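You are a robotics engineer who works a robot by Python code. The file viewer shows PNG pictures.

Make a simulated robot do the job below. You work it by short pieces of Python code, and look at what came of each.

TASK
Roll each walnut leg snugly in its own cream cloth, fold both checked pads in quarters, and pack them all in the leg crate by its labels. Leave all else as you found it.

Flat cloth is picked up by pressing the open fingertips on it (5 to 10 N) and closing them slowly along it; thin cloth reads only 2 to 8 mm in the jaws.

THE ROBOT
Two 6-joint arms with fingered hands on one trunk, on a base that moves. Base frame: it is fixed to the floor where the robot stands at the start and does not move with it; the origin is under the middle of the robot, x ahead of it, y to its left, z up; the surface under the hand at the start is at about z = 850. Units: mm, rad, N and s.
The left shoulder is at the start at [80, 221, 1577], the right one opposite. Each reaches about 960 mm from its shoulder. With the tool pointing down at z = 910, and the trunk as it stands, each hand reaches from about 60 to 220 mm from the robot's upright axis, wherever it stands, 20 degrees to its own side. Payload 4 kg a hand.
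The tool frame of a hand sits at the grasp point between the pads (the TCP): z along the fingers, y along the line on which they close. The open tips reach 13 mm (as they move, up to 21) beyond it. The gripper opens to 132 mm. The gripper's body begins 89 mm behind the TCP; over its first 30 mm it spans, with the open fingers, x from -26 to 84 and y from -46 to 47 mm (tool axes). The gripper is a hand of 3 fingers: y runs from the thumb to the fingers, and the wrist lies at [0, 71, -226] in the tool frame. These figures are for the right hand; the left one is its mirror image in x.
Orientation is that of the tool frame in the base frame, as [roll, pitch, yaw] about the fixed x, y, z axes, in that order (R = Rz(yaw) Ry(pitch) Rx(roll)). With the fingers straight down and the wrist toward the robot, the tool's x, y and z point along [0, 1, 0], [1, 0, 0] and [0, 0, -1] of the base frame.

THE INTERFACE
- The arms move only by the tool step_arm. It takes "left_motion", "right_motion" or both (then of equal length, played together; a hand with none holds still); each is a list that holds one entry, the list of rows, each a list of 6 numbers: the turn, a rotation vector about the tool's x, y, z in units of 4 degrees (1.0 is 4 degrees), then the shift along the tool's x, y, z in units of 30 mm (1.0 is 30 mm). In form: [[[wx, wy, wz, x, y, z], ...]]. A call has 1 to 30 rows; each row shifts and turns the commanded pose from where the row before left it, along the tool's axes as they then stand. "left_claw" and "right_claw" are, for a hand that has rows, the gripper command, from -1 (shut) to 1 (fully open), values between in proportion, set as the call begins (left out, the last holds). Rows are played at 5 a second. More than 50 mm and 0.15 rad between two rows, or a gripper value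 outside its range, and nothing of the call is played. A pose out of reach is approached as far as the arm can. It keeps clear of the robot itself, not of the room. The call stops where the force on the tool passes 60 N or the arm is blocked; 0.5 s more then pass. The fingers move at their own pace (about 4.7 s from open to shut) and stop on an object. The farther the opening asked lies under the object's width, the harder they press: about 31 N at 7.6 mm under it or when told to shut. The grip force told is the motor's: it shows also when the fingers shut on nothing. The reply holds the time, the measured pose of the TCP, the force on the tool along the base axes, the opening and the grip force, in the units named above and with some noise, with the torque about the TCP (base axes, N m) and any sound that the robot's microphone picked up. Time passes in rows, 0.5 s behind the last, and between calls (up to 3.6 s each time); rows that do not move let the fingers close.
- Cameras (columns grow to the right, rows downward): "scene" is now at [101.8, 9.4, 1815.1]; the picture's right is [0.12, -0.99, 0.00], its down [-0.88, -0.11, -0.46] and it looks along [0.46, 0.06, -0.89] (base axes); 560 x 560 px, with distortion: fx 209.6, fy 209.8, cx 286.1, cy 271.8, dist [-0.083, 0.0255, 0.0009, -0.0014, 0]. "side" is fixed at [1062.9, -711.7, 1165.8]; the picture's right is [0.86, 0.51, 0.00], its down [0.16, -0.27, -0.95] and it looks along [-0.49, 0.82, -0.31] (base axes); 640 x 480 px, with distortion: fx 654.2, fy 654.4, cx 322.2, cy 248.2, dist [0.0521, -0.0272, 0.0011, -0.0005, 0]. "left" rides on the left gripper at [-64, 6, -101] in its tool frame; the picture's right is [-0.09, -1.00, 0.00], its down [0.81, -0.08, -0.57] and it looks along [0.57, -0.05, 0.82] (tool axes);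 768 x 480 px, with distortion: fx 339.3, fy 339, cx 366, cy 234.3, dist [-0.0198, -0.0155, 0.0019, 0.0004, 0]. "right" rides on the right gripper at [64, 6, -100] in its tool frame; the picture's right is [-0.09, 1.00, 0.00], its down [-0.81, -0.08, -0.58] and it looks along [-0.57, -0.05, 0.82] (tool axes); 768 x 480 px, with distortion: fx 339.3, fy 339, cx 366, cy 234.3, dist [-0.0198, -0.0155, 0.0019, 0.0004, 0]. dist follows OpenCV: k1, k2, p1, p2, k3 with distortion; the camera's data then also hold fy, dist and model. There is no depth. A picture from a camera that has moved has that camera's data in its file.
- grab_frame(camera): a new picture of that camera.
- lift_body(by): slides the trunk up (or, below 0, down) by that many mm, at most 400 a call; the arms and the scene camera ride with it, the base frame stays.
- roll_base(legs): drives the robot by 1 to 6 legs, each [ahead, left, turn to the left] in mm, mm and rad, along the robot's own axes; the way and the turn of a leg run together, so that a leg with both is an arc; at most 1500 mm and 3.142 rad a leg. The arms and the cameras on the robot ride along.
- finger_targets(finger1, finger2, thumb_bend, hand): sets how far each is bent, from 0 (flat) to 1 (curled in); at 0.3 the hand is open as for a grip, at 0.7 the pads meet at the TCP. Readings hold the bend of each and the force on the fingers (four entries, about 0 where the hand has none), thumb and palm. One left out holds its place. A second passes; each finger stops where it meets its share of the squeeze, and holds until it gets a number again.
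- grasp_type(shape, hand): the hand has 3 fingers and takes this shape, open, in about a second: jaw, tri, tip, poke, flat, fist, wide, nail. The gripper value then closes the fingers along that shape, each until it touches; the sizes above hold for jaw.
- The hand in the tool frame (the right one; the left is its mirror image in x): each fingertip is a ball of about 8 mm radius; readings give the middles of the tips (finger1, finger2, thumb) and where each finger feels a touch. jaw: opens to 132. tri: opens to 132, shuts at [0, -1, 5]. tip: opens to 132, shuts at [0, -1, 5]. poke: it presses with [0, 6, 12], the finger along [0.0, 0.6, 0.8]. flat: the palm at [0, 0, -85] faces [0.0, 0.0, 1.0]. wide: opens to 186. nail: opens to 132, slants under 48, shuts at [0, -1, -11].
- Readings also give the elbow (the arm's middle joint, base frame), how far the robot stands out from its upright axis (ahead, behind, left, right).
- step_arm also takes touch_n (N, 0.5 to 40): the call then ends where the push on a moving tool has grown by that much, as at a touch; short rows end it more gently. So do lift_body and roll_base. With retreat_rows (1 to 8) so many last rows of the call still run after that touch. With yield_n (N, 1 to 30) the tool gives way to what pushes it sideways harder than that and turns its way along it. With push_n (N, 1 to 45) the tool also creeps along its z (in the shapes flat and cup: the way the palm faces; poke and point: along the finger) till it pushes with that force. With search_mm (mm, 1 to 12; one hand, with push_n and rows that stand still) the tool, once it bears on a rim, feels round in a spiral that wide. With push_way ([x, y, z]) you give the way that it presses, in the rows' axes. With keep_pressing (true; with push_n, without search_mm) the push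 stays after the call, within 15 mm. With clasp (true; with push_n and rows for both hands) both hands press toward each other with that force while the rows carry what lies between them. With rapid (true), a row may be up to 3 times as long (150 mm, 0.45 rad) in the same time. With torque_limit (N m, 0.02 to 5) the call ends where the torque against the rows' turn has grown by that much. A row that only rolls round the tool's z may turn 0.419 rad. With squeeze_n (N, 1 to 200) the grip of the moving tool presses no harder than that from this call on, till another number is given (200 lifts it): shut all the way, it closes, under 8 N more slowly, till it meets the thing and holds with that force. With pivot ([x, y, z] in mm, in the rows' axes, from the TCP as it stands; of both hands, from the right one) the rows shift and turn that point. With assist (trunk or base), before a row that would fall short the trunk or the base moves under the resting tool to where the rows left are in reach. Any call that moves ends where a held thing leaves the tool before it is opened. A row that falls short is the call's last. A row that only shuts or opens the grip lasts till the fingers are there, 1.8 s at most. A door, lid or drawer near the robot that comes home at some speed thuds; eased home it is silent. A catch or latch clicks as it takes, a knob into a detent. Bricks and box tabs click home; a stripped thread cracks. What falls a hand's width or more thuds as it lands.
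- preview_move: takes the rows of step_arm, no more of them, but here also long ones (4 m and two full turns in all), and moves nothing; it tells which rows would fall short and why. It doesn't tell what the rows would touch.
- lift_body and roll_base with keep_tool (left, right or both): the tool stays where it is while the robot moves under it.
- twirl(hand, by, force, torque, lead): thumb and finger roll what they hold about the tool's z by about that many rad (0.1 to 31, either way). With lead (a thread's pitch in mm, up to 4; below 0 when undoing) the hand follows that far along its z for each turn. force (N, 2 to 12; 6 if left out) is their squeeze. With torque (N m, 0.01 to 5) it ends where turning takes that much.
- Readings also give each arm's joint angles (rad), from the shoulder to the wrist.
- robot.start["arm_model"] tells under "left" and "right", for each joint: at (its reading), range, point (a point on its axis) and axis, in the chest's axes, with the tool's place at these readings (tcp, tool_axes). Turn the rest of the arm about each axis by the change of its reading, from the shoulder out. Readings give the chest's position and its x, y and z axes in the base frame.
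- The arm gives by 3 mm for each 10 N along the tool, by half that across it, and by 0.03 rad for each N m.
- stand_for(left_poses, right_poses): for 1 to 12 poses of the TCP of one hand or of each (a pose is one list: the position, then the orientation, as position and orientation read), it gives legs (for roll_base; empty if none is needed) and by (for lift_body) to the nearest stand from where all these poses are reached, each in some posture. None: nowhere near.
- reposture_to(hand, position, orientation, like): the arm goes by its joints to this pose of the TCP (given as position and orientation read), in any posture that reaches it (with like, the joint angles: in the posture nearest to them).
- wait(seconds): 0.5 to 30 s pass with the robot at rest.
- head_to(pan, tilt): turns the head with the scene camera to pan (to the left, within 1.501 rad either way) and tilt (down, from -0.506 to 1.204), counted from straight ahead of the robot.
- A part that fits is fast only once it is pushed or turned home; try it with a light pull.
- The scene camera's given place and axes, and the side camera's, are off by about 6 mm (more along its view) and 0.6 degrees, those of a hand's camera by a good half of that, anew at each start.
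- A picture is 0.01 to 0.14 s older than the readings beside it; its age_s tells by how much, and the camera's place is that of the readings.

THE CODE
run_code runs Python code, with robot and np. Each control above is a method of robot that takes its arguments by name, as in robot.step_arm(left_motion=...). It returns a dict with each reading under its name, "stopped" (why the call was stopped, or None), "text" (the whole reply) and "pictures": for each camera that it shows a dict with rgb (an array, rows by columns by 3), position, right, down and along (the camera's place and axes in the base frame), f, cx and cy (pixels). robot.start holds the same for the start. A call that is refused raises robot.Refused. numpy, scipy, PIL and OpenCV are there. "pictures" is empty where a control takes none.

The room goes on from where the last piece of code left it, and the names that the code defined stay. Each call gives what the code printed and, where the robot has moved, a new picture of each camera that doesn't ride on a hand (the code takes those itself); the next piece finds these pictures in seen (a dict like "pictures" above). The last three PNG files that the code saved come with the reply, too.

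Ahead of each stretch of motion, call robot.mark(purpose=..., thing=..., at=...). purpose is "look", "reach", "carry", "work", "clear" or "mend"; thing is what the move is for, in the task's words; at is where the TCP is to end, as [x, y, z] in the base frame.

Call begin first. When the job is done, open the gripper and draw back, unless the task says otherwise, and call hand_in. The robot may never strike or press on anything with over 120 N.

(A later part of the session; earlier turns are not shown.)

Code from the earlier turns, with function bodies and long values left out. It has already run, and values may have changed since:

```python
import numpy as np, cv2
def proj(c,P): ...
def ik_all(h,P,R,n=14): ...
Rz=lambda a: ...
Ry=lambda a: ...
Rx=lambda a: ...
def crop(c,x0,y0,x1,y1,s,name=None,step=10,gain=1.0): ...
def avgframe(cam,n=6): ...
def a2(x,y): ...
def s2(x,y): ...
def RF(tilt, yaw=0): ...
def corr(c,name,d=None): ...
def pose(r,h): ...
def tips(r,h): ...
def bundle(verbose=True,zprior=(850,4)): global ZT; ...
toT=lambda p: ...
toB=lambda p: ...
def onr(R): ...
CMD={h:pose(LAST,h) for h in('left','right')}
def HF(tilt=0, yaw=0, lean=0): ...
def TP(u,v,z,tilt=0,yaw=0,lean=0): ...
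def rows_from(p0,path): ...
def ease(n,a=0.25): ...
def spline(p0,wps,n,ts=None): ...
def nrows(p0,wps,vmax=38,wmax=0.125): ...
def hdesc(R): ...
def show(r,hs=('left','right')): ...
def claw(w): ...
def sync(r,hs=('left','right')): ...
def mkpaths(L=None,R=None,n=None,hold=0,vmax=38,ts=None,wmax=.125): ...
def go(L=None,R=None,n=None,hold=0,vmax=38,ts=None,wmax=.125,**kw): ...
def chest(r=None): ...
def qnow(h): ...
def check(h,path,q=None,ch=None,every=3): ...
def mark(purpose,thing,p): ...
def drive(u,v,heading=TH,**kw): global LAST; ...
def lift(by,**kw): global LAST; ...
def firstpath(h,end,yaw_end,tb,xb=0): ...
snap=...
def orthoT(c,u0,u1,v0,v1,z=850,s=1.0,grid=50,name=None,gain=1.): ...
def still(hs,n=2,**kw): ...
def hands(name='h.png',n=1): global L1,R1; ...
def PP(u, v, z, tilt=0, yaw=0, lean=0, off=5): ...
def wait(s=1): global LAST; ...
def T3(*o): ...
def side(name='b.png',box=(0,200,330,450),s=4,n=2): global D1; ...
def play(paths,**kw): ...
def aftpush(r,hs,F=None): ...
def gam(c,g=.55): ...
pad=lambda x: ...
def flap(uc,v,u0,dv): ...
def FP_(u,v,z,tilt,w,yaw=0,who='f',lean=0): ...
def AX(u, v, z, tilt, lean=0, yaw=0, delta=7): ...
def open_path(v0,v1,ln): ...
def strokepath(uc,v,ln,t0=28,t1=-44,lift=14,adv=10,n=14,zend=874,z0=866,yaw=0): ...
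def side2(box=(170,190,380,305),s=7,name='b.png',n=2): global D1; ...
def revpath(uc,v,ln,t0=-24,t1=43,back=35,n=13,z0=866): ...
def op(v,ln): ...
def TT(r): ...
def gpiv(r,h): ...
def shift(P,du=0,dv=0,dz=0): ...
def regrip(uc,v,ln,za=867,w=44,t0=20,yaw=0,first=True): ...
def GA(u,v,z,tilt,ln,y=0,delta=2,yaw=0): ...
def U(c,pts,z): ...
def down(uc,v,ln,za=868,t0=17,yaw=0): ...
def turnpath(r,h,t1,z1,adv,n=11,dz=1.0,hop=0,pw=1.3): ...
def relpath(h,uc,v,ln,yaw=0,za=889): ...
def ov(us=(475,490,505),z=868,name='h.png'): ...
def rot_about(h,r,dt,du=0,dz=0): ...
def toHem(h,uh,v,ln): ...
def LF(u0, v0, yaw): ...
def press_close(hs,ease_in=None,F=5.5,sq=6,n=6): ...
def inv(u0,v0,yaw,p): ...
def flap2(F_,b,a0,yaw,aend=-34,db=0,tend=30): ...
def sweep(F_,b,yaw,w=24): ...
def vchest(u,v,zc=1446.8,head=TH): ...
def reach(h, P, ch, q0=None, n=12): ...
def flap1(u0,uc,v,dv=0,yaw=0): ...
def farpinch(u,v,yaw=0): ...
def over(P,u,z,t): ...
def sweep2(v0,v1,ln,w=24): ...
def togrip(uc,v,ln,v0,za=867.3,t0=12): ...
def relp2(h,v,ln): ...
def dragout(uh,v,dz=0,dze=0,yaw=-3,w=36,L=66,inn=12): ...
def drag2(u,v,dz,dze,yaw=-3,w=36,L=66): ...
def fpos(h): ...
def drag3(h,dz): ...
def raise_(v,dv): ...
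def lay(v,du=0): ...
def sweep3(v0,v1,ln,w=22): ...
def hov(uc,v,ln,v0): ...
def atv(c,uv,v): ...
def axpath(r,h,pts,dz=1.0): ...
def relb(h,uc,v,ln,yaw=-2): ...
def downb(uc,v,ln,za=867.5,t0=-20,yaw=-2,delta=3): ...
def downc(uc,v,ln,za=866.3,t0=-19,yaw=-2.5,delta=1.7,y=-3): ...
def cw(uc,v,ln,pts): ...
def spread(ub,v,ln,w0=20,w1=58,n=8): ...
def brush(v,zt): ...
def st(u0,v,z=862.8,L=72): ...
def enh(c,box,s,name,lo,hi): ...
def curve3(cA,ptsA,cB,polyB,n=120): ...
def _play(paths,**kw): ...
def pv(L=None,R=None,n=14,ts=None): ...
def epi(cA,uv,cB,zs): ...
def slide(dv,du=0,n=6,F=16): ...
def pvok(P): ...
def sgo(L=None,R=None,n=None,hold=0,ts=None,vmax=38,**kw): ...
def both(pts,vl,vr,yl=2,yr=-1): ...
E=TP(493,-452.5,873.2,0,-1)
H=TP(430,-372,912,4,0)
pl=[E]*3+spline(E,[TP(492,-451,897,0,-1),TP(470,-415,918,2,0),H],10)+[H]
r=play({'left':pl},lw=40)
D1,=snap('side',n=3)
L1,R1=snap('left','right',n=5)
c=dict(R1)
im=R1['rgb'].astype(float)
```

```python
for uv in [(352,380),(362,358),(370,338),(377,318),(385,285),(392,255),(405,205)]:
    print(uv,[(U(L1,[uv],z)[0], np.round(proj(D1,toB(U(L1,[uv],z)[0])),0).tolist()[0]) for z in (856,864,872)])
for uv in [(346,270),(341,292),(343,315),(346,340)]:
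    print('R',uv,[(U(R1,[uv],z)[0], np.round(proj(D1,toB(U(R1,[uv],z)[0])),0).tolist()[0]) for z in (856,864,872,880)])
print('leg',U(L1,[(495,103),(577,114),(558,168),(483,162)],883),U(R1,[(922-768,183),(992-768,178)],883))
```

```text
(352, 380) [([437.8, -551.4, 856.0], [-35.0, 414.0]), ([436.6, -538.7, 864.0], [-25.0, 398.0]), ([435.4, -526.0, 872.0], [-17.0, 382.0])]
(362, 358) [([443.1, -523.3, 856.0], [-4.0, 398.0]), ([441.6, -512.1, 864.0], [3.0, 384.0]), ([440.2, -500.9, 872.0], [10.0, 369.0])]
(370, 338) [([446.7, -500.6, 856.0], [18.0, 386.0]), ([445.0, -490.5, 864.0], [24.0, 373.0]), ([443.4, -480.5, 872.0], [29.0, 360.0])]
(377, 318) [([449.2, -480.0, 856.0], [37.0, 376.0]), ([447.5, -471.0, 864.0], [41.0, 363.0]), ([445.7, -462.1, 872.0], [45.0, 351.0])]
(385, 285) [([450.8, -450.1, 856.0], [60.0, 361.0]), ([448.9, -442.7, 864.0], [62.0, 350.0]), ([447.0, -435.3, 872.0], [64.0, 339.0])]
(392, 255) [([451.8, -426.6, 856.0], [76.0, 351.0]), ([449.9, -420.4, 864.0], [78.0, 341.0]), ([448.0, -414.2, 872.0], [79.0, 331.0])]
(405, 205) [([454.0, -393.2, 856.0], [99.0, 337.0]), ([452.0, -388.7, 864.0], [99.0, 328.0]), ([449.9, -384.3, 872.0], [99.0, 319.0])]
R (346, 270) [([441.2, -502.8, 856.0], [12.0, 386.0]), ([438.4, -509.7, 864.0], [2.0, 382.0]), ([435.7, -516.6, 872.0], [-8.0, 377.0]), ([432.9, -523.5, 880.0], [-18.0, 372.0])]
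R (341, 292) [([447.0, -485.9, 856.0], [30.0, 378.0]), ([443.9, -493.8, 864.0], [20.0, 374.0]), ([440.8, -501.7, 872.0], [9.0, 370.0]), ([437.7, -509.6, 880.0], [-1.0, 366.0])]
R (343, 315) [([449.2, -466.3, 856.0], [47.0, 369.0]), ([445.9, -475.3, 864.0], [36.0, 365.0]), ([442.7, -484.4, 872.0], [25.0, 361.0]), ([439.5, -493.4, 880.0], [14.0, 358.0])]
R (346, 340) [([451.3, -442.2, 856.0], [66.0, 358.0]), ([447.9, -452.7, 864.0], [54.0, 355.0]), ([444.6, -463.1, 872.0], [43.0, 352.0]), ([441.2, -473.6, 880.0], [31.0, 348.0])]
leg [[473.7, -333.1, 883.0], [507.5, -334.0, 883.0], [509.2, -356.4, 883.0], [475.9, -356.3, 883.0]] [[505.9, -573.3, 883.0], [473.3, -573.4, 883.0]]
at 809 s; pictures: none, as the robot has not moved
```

```python
Rp=[PP(416,-554,898,10,-2),PP(436,-552,921,6,-2)]
mark('work','third cream cloth',Rp[-1])
r=sgo(None,Rp,n=6,hold=1)
TT(r)
hands('h.png',3)
D1,=snap('side',n=3)
crop(gam(D1,0.7),0,270,200,420,5.5,'b.png')
```

```text
t 810.7 stopped None
  right [ 435.  -550.9  924.6] tilt,yaw,lean [ 6.5 -2.  -0.4] err [-0.4  1.1 -1.4] F [-0.2 -0.5  0.5] w 0.0 g 10.2 ff [0.0, 0.0, 0.0, 0.0, 0.0, 0.0]
   ["right joints allow a turn about the tool's z of: [1.222, -0.349]"]
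   tips left [[402.5, -360.6, 906.6], [402.2, -384.3, 905.2], [458.5, -372.8, 910.4]] gap 56.3
   tips right [[430.5, -562.4, 918.3], [432.3, -538.4, 917.6], [441.2, -550.8, 919.8]] gap 9.9
at 811 s; pictures: scene, side, h.png, b.png
```

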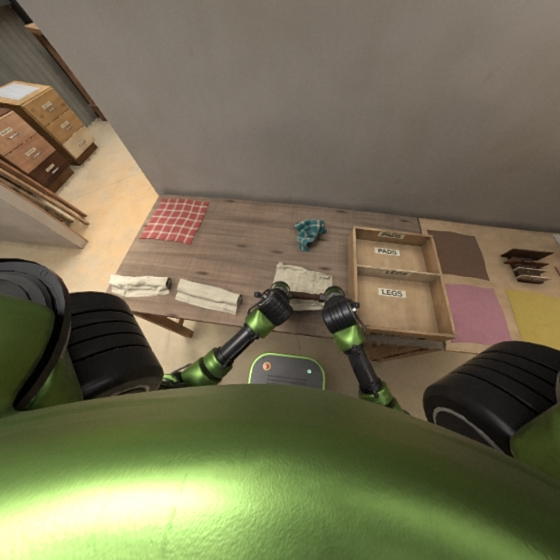

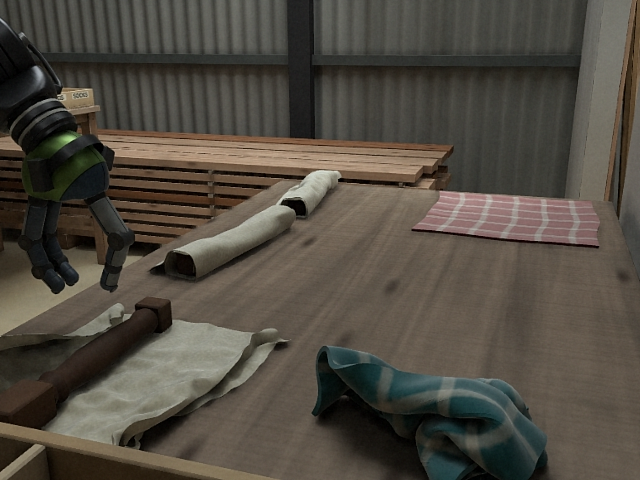

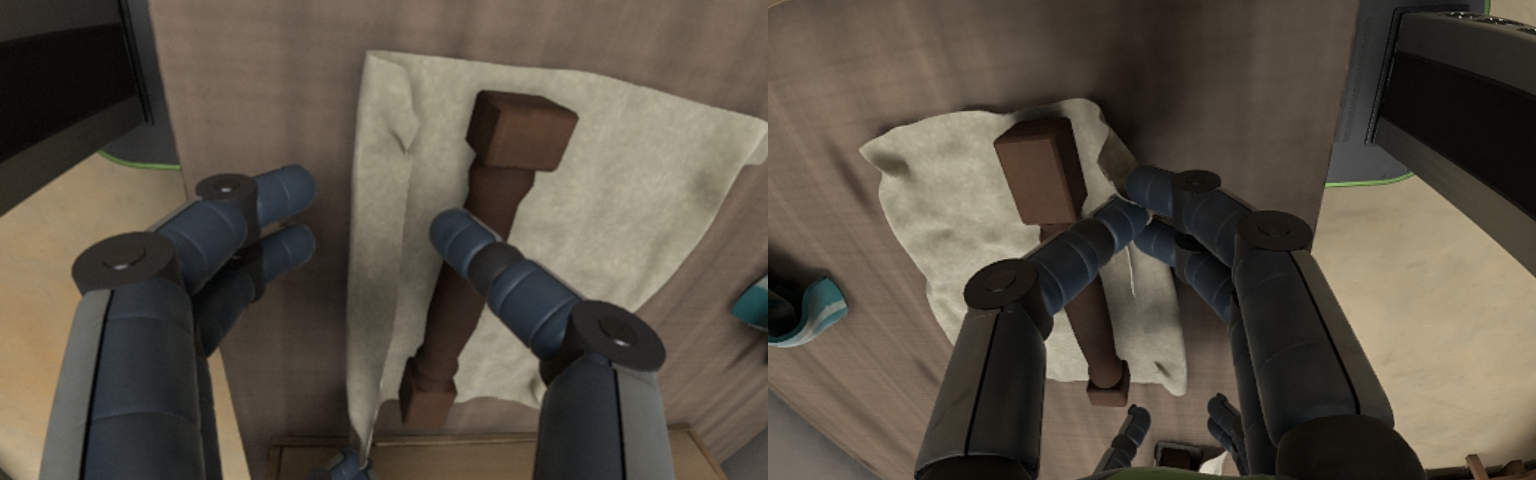

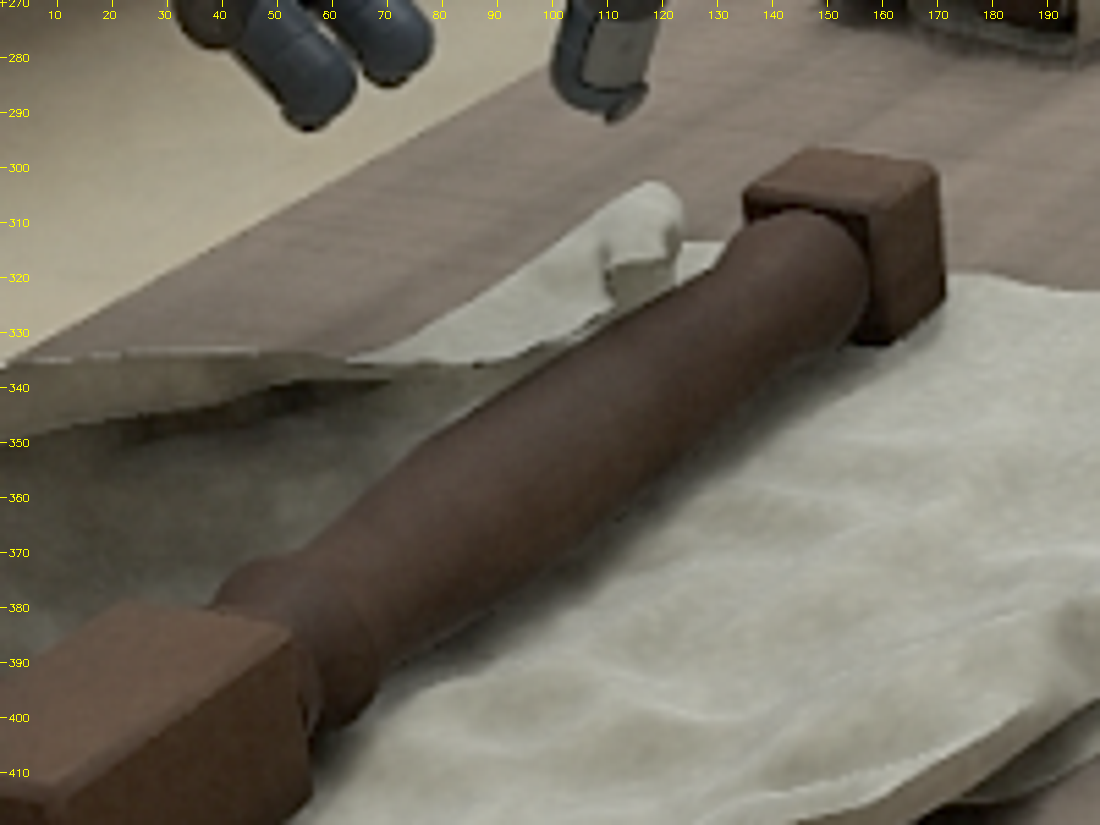

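```python
poly=[(0,336),(12,335),(25,333),(47,333),(62,335),(78,336),(88,336),(97,333),(105,329),(111,324)]
pts=[(410,170),(406,205),(403,230),(400,255),(397,280),(394,310),(390,335),(386,360)]
for uv in pts:
    zs=np.arange(850,925,0.5); best=None
    P=np.array([U(L1,[uv],z)[0] for z in zs]); q=np.array([proj(D1,toB(p))[0] for p in P])
    d=q[:,1]-np.interp(q[:,0],[a for a,b in poly],[b for a,b in poly]); i=np.argmin(abs(d)); print(uv,P[i],q[i].round())
crop(gam(L1,0.9),320,130,470,470,3.4,'a.png')
```

```text
(410, 170) [ 452.6 -371.8  859.5] [109. 325.]
(406, 205) [ 453.6 -390.5  860.5] [ 99. 332.]
(403, 230) [ 453.7 -403.9  863.5] [ 91. 335.]
(400, 255) [ 453.5 -417.   868. ] [ 82. 336.]
(397, 280) [ 452.9 -429.5  874. ] [ 73. 336.]
(394, 310) [ 452.3 -444.2  882. ] [ 62. 335.]
(390, 335) [ 450.9 -456.4  889. ] [ 51. 333.]
(386, 360) [ 449.7 -469.5  895.5] [ 39. 333.]
at 811 s; pictures: a.png
```

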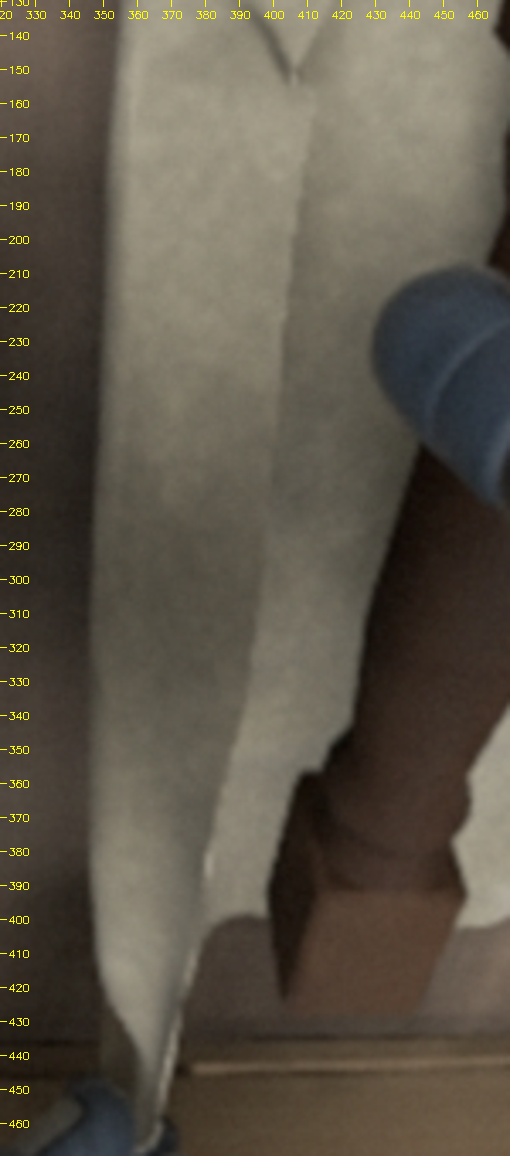

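```python
A0=FP_(461,-432,893,3,34,0,'t',-6); A=FP_(463,-440,869,3,34,0,'t',-8); B=FP_(444,-438,867.5,0,34,0,'t',-8); C=FP_(440,-405,866.5,0,34,0,'t',-4); Dd=FP_(439,-378,866.5,0,34,0,'t',0)
mark('reach','third cream cloth',Dd)
r=sgo([A0,A],None,n=7,lw=34,touch_n=5)
TT(r)
if not r['stopped']:
    r=sgo([B],None,n=3)
    r=sgo([C,Dd],None,n=7,hold=1)
    TT(r)
hands('h.png',3)
D1,=snap('side',n=3)
crop(gam(D1,0.7),0,250,200,420,5.5,'b.png')
```

```text
t 814.7 stopped None
  left [ 437.  -438.8  872.6] tilt,yaw,lean [ 2.6  0.1 -7.3] err [-0.8  0.8  0.4] F [ 0.3 -0.4 -0.2] w 34.3 g 0.0 ff [0.0, 0.1, 0.1, 0.1, 0.0, 0.0]
   ["left joints allow a turn about the tool's z of: [0.524, -0.873]"]
   tips left [[411.2, -427.9, 863.0], [412.3, -451.3, 868.1], [463.0, -439.2, 870.1]] gap 51.4
   tips right [[430.6, -562.6, 918.3], [432.4, -538.5, 917.6], [441.3, -550.9, 919.8]] gap 9.9
t 815.7 stopped None
  left [ 417.9 -436.7  872.4] tilt,yaw,lean [-0.4 -0.  -7.7] err [-1.1  0.6  0.4] F [ 0.5 -0.6 -0.7] w 34.3 g 0.1 ff [0.1, 0.0, 0.0, 0.0, 0.0, 0.0]
   ["left joints allow a turn about the tool's z of: [0.524, -0.873]"]
t 818.0 stopped None
  left [ 413.  -377.7  872.4] tilt,yaw,lean [-0.7 -0.1  0.4] err [-1.   0.3  1.4] F [ 0.3 -0.7 -0.3] w 34.3 g 0.0 ff [0.1, 0.0, 0.1, 0.0, 0.1, 0.0]
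   ["left joints allow a turn about the tool's z of: [0.349, -1.222]"]
   tips left [[386.8, -365.5, 865.8], [388.0, -389.4, 867.7], [438.8, -377.8, 868.4]] gap 51.4
   tips right [[430.5, -562.4, 918.4], [432.4, -538.4, 917.7], [441.3, -550.8, 919.9]] gap 9.9
at 818 s; pictures: scene, side, h.png, b.png
```

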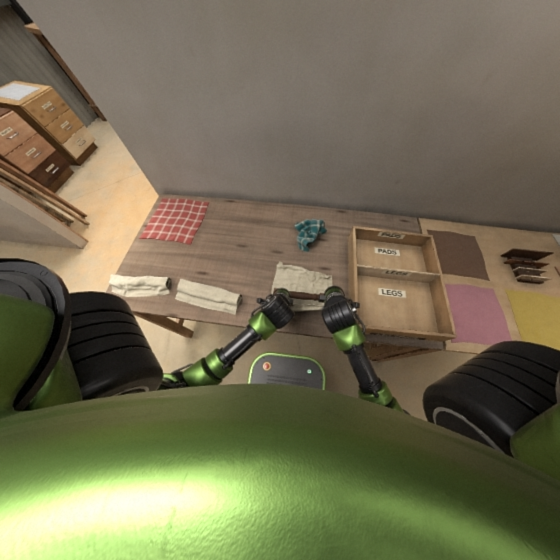

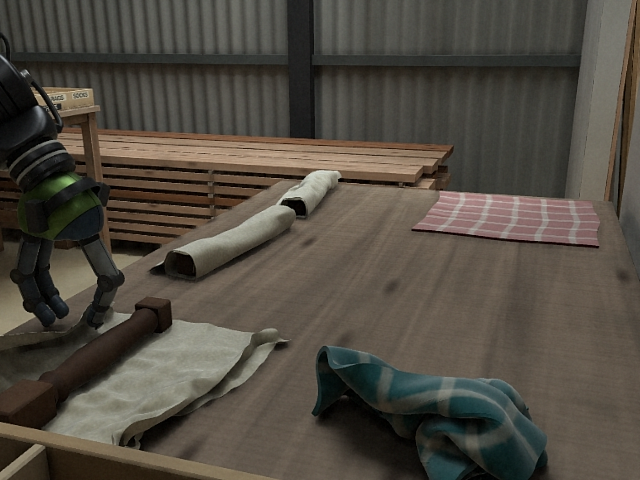

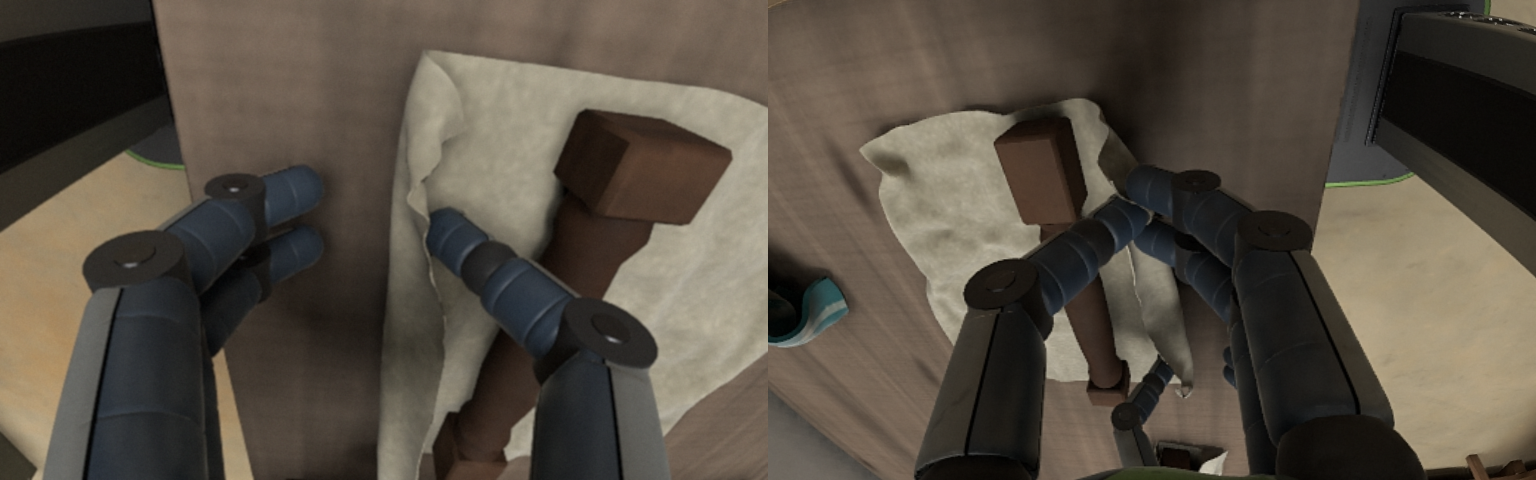

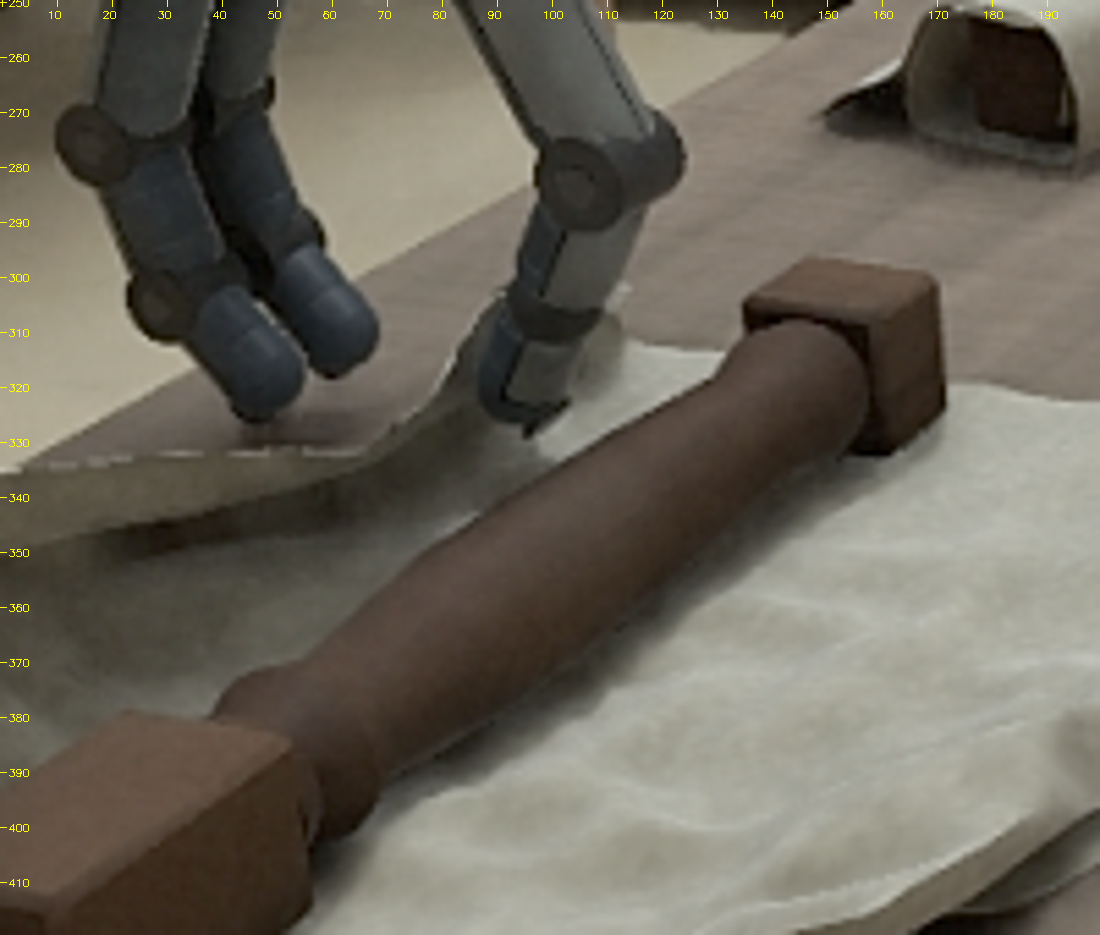

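```python
E=PP(428,-377,872.5,0,0)
mark('work','third cream cloth',E)
r=go(E,None,n=7,hold=2,lw=0,squeeze_n=8)
TT(r)
hands('h.png',3)
crop(gam(L1,0.7),280,40,520,330,3.5,'a.png')
```

```text
t 820.3 stopped None
  left [ 427.  -376.8  878.7] tilt,yaw,lean [-0.7 -0.1  0.4] err [-1.   0.2  1.2] F [-0.2 -0.4 -0.4] w 0.0 g 8.7 ff [0.0, 0.0, 0.0, 0.1, 0.0, 0.0]
   ['left_mean force: [-0.12, -0.38, -0.04]', 'right_mean force: [-0.04, -0.69, 0.49]', "left joints allow a turn about the tool's z of: [0.349, -1.222]"]
   tips left [[422.2, -365.2, 871.9], [421.7, -388.7, 873.9], [430.9, -377.0, 873.5]] gap 8.9
   tips right [[430.5, -562.4, 918.3], [432.4, -538.4, 917.6], [441.3, -550.8, 919.8]] gap 9.9
at 820 s; pictures: scene, side, h.png, a.png
```

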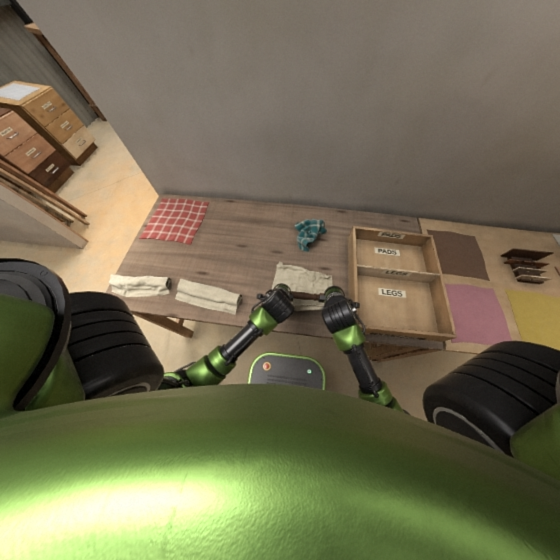

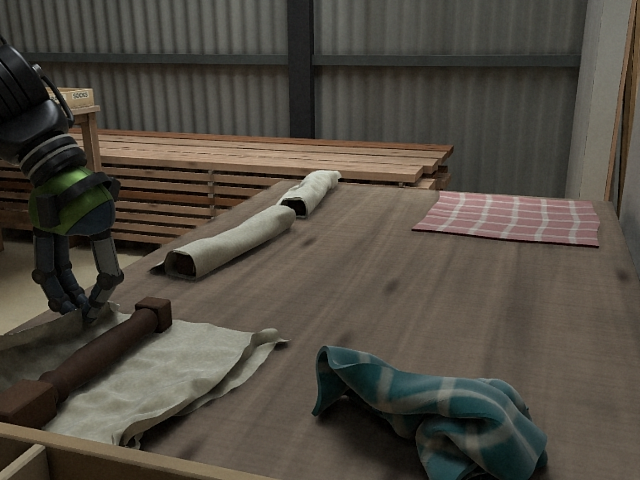

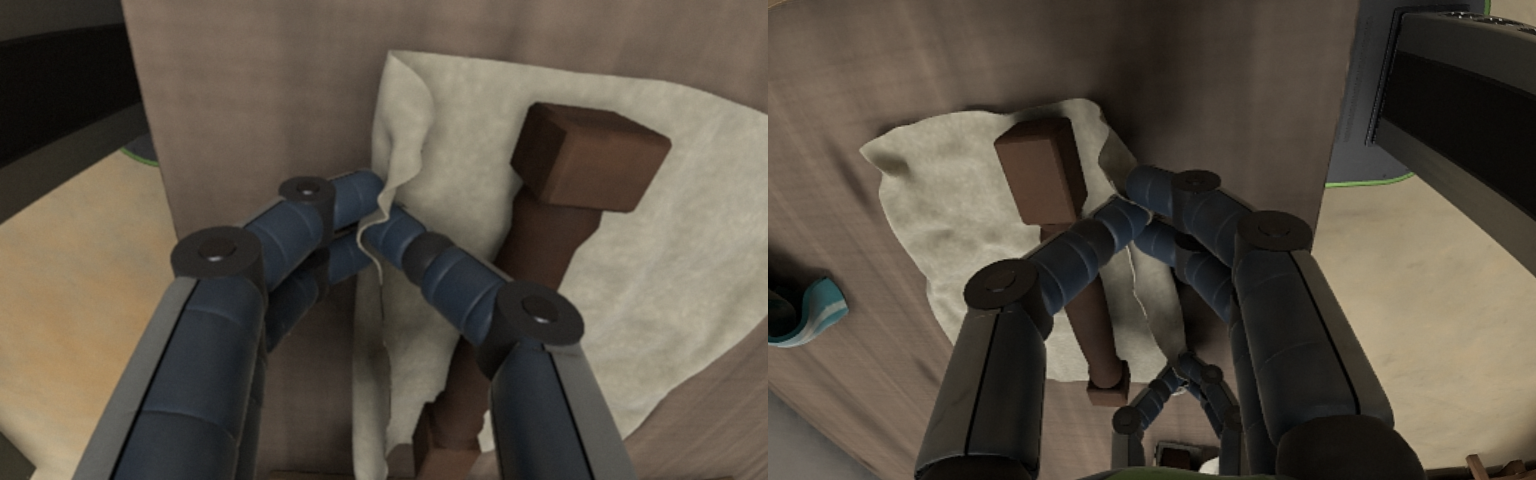

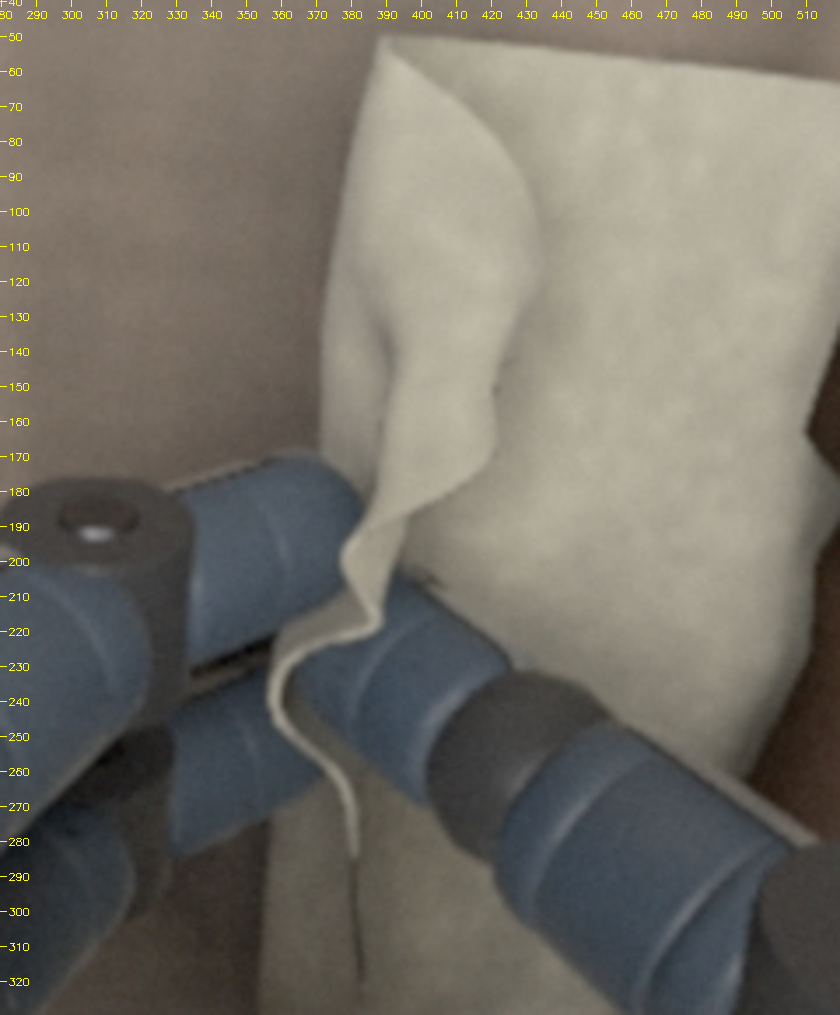

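```python
Lp=[PP(433,-377,898,2,0),PP(451,-377,918,0,0),PP(479,-377,924,-13,0),PP(503,-377,912,-29,0),PP(516,-377,896,-41,-1)]
Rp=[PP(440,-552,923,5,-2),PP(456,-553,931,0,-2),PP(483,-553,933,-13,-2),PP(508,-553,917,-29,-2),PP(521,-553,895,-41,-2)]
mark('work','third cream cloth',Lp[-1])
r=sgo(Lp,Rp,n=17,hold=1)
TT(r)
hands('h.png',2)
crop(gam(L1,0.65),300,30,500,250,4.5,'a.png')
crop(gam(R1,0.65),290,50,470,250,5,'b.png')
```

```text
t 824.2 stopped None
  left [ 519.1 -376.7  899.8] tilt,yaw,lean [-41.4  -1.    0.7] err [-0.1  0.3  0. ] F [ 1.4 -1.8  1.8] w 0.0 g 8.2 ff [0.0, 0.1, 0.0, 0.1, 0.0, 0.0]
  right [ 523.7 -553.1  897.5] tilt,yaw,lean [-40.3  -2.1  -0.4] err [-0.5 -0.  -1.3] F [-0.3 -0.3  1. ] w 0.0 g 10.1 ff [0.1, 0.0, 0.0, 0.1, 0.0, 0.1]
   ["left joints allow a turn about the tool's z of: [0.175, -0.873]", "right joints allow a turn about the tool's z of: [0.873, 0.0]"]
   tips left [[511.2, -365.1, 897.9], [511.9, -388.6, 899.5], [518.8, -377.0, 893.3]] gap 8.9
   tips right [[515.8, -564.6, 896.2], [517.0, -540.5, 895.0], [524.5, -552.9, 889.7]] gap 9.9
at 824 s; pictures: scene, side, h.png, a.png, b.png
```

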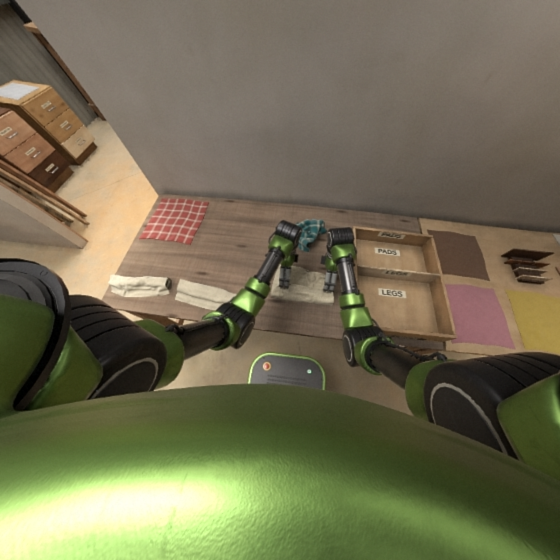

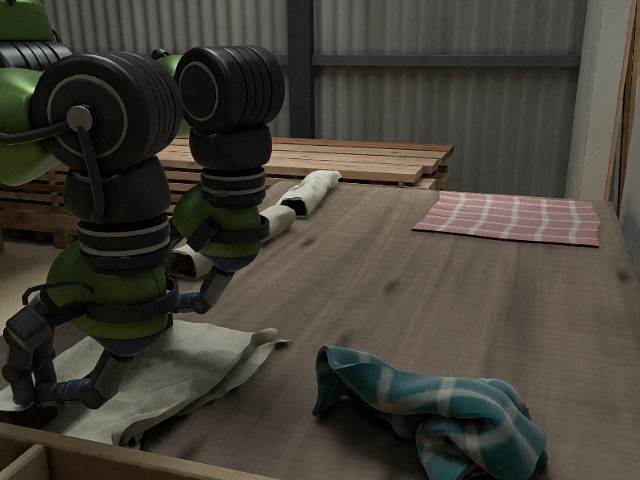

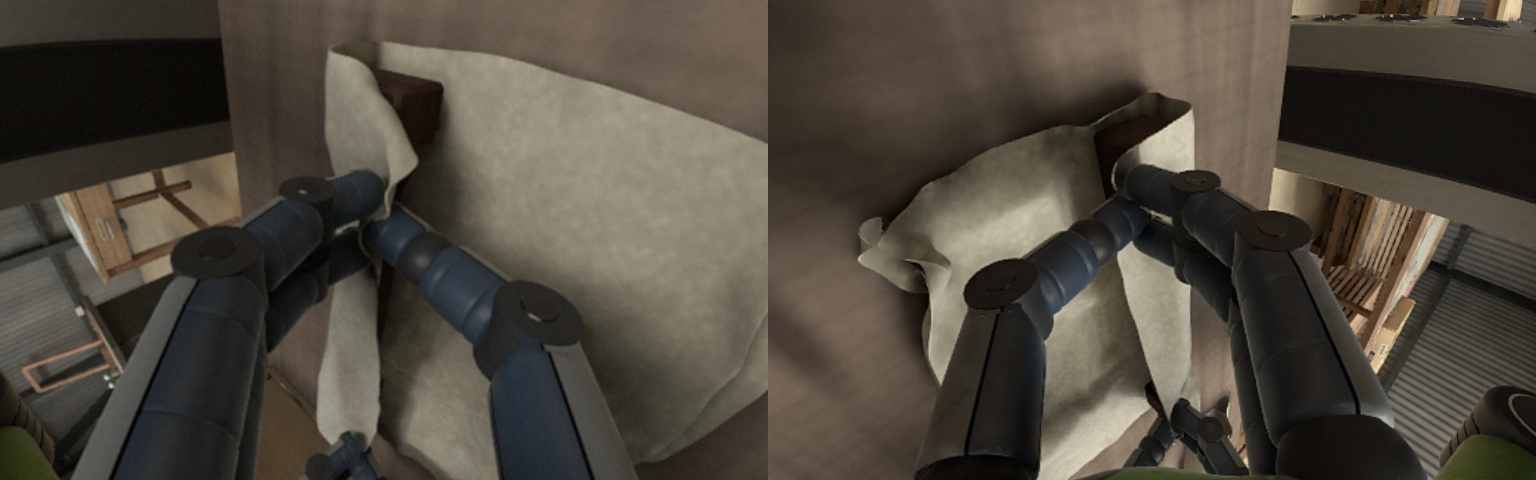

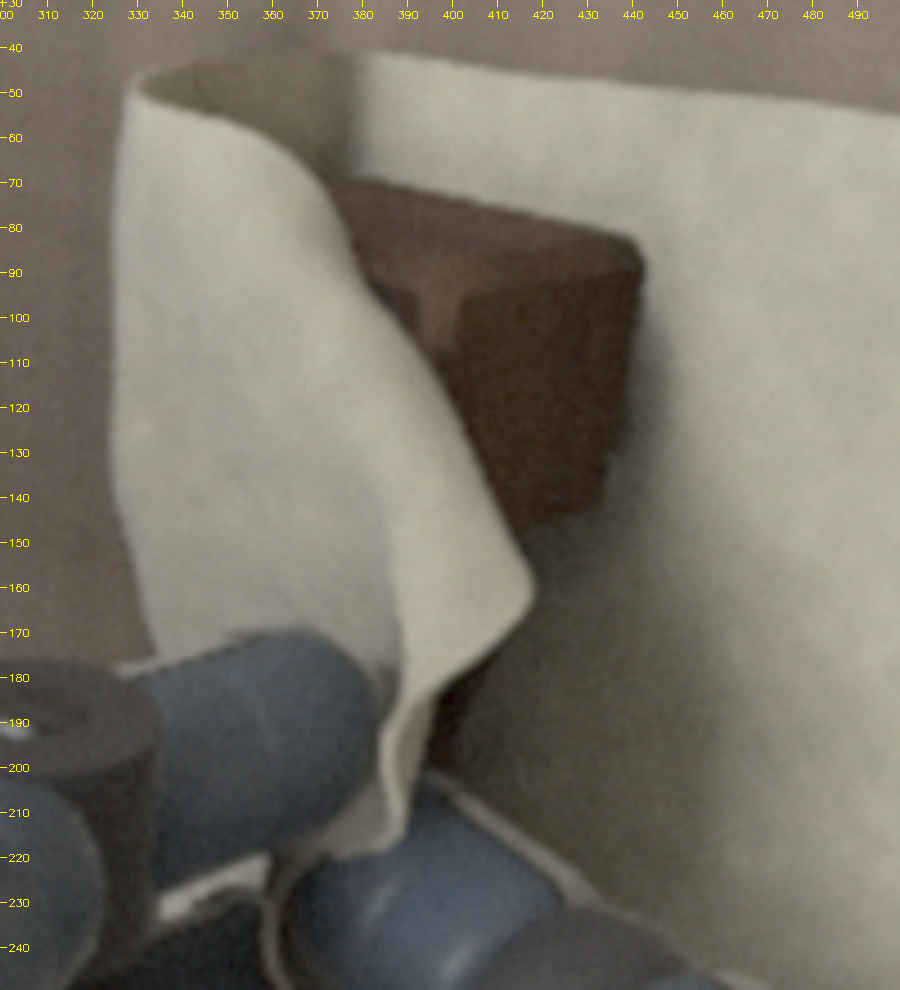

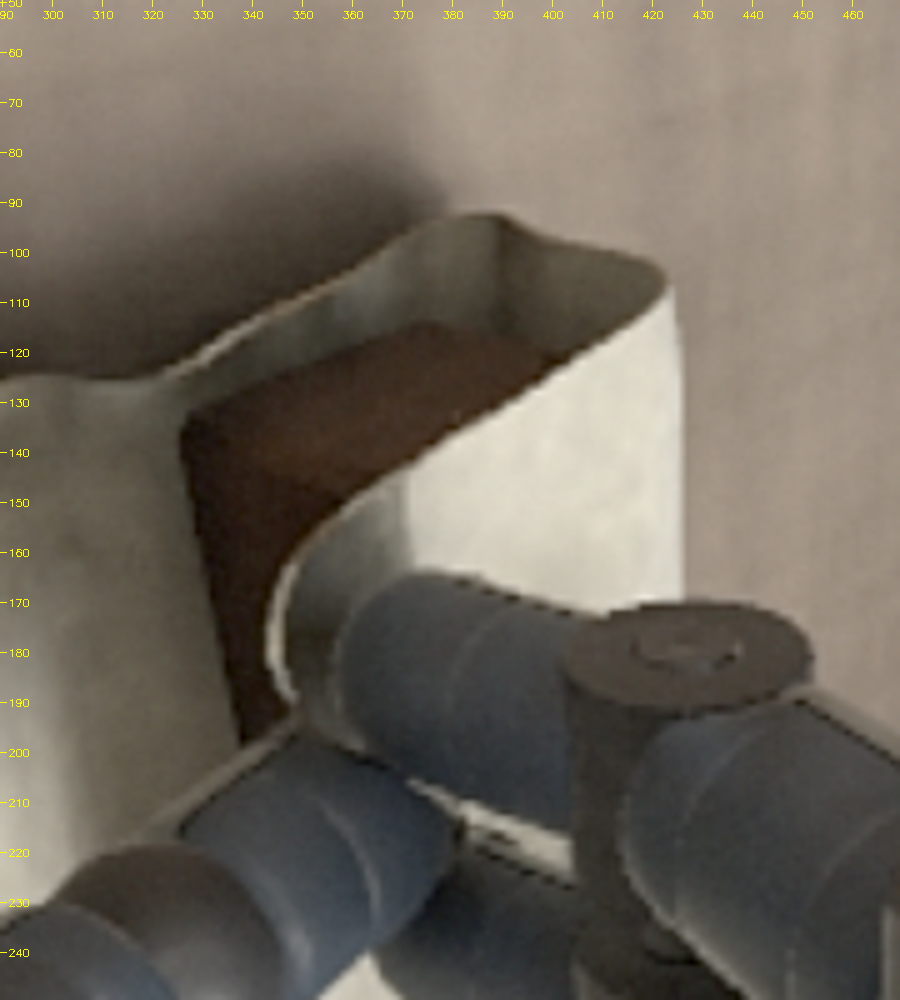

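```python
print('L far bottom',U(L1,[(442,84),(433,142)],852),'near bottom cloth',U(L1,[(378,43)],853),'near top',U(L1,[(328,50),(324,130)],886))
print('R far bottom',U(R1,[(326,134),(337,197)],852),'near bottom leg',U(R1,[(376,114)],853),'cloth',U(R1,[(389,93)],853),'near top',U(R1,[(424,106),(426,165)],886))
S1,=snap('scene',n=4)
orthoT(S1,420,660,-640,-300,875,3.2,20,'c.png')
```

```text
L far bottom [[509.6, -334.3, 852.0], [510.8, -357.0, 852.0]] near bottom cloth [[476.8, -324.1, 853.0]] near top [[481.5, -326.0, 886.0], [480.6, -354.5, 886.0]]
R far bottom [[507.9, -572.4, 852.0], [508.8, -539.4, 852.0]] near bottom leg [[477.9, -572.9, 853.0]] cloth [[468.1, -580.6, 853.0]] near top [[479.2, -581.5, 886.0], [478.9, -554.7, 886.0]]
at 824 s; pictures: c.png
```

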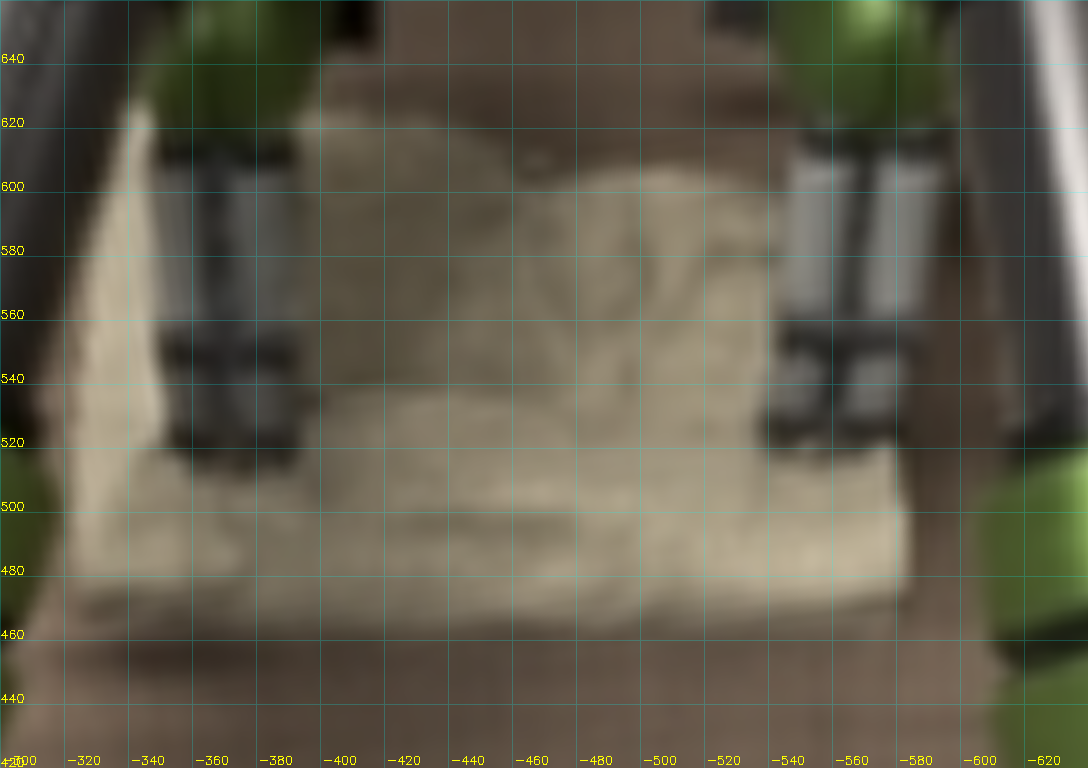

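```python
mark('work','third cream cloth',PP(522,-377,887,-41,-1))
r=go(PP(522,-377,887,-41,-1),PP(526,-553,888,-41,-2),n=3)
Lp=[PP(525,-377,887,-41,-1),PP(542,-376,889,-39,-1),PP(572,-373,900,-26,-1),TP(596,-371,905,-12,-2)]
Rp=[PP(529,-553,888,-41,-2),PP(543,-553,891,-39,-2),PP(562,-552,902,-26,-2),TP(577,-551,907,-12,-3)]
mark('reach','third cream cloth',Lp[-1])
P={'left':[CMD['left']]*2+spline(CMD['left'],Lp,12),'right':[CMD['right']]*2+spline(CMD['right'],Rp,12)}
print(pvok(P))
r=play(P,lw=14,rw=14)
TT(r)
hands('h.png',2)
D1,=snap('side',n=3)
crop(gam(D1,0.7),0,250,300,470,4,'b.png')
```

```text
t 825.3 stopped None
  left [ 524.8 -376.7  890.5] tilt,yaw,lean [-41.4  -1.    0.7] err [-0.5  0.4 -0.3] F [ 1.2 -1.6  1.9] w 0.0 g 7.9 ff [0.0, 0.1, 0.1, 0.0, 0.1, 0.0]
  right [ 529.3 -553.1  890.1] tilt,yaw,lean [-40.4  -2.1  -0.5] err [-0.  -0.  -1.7] F [-0.1 -0.4  1.2] w 0.0 g 10.3 ff [0.0, 0.0, 0.0, 0.0, 0.1, 0.0]
   ["left joints allow a turn about the tool's z of: [0.175, -0.873]", "right joints allow a turn about the tool's z of: [0.873, 0.0]"]
True
t 829.2 stopped None
  left [ 595.7 -371.6  904.2] tilt,yaw,lean [-12.6  -2.    0.6] err [-0.3 -0.6 -0.8] F [ 0.5 -0.9  0.3] w 14.8 g 0.0 ff [0.1, 0.1, 0.1, 0.0, 0.0, 0.0]
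  right [ 576.7 -551.1  905.6] tilt,yaw,lean [-11.7  -3.3  -0.6] err [-0.3 -0.1 -1.4] F [ 0.  -0.4  0.4] w 15.6 g 0.0 ff [0.1, 0.0, 0.0, 0.0, 0.0, 0.0]
   ["left joints allow a turn about the tool's z of: [0.175, -1.396]", "right joints allow a turn about the tool's z of: [1.222, 0.0]"]
   tips left [[580.4, -359.2, 902.7], [579.3, -382.8, 902.2], [611.3, -372.2, 896.7]] gap 32.0
   tips right [[559.7, -562.9, 903.6], [562.0, -538.0, 903.8], [593.1, -552.3, 898.3]] gap 32.8
at 829 s; pictures: scene, side, h.png, b.png
```

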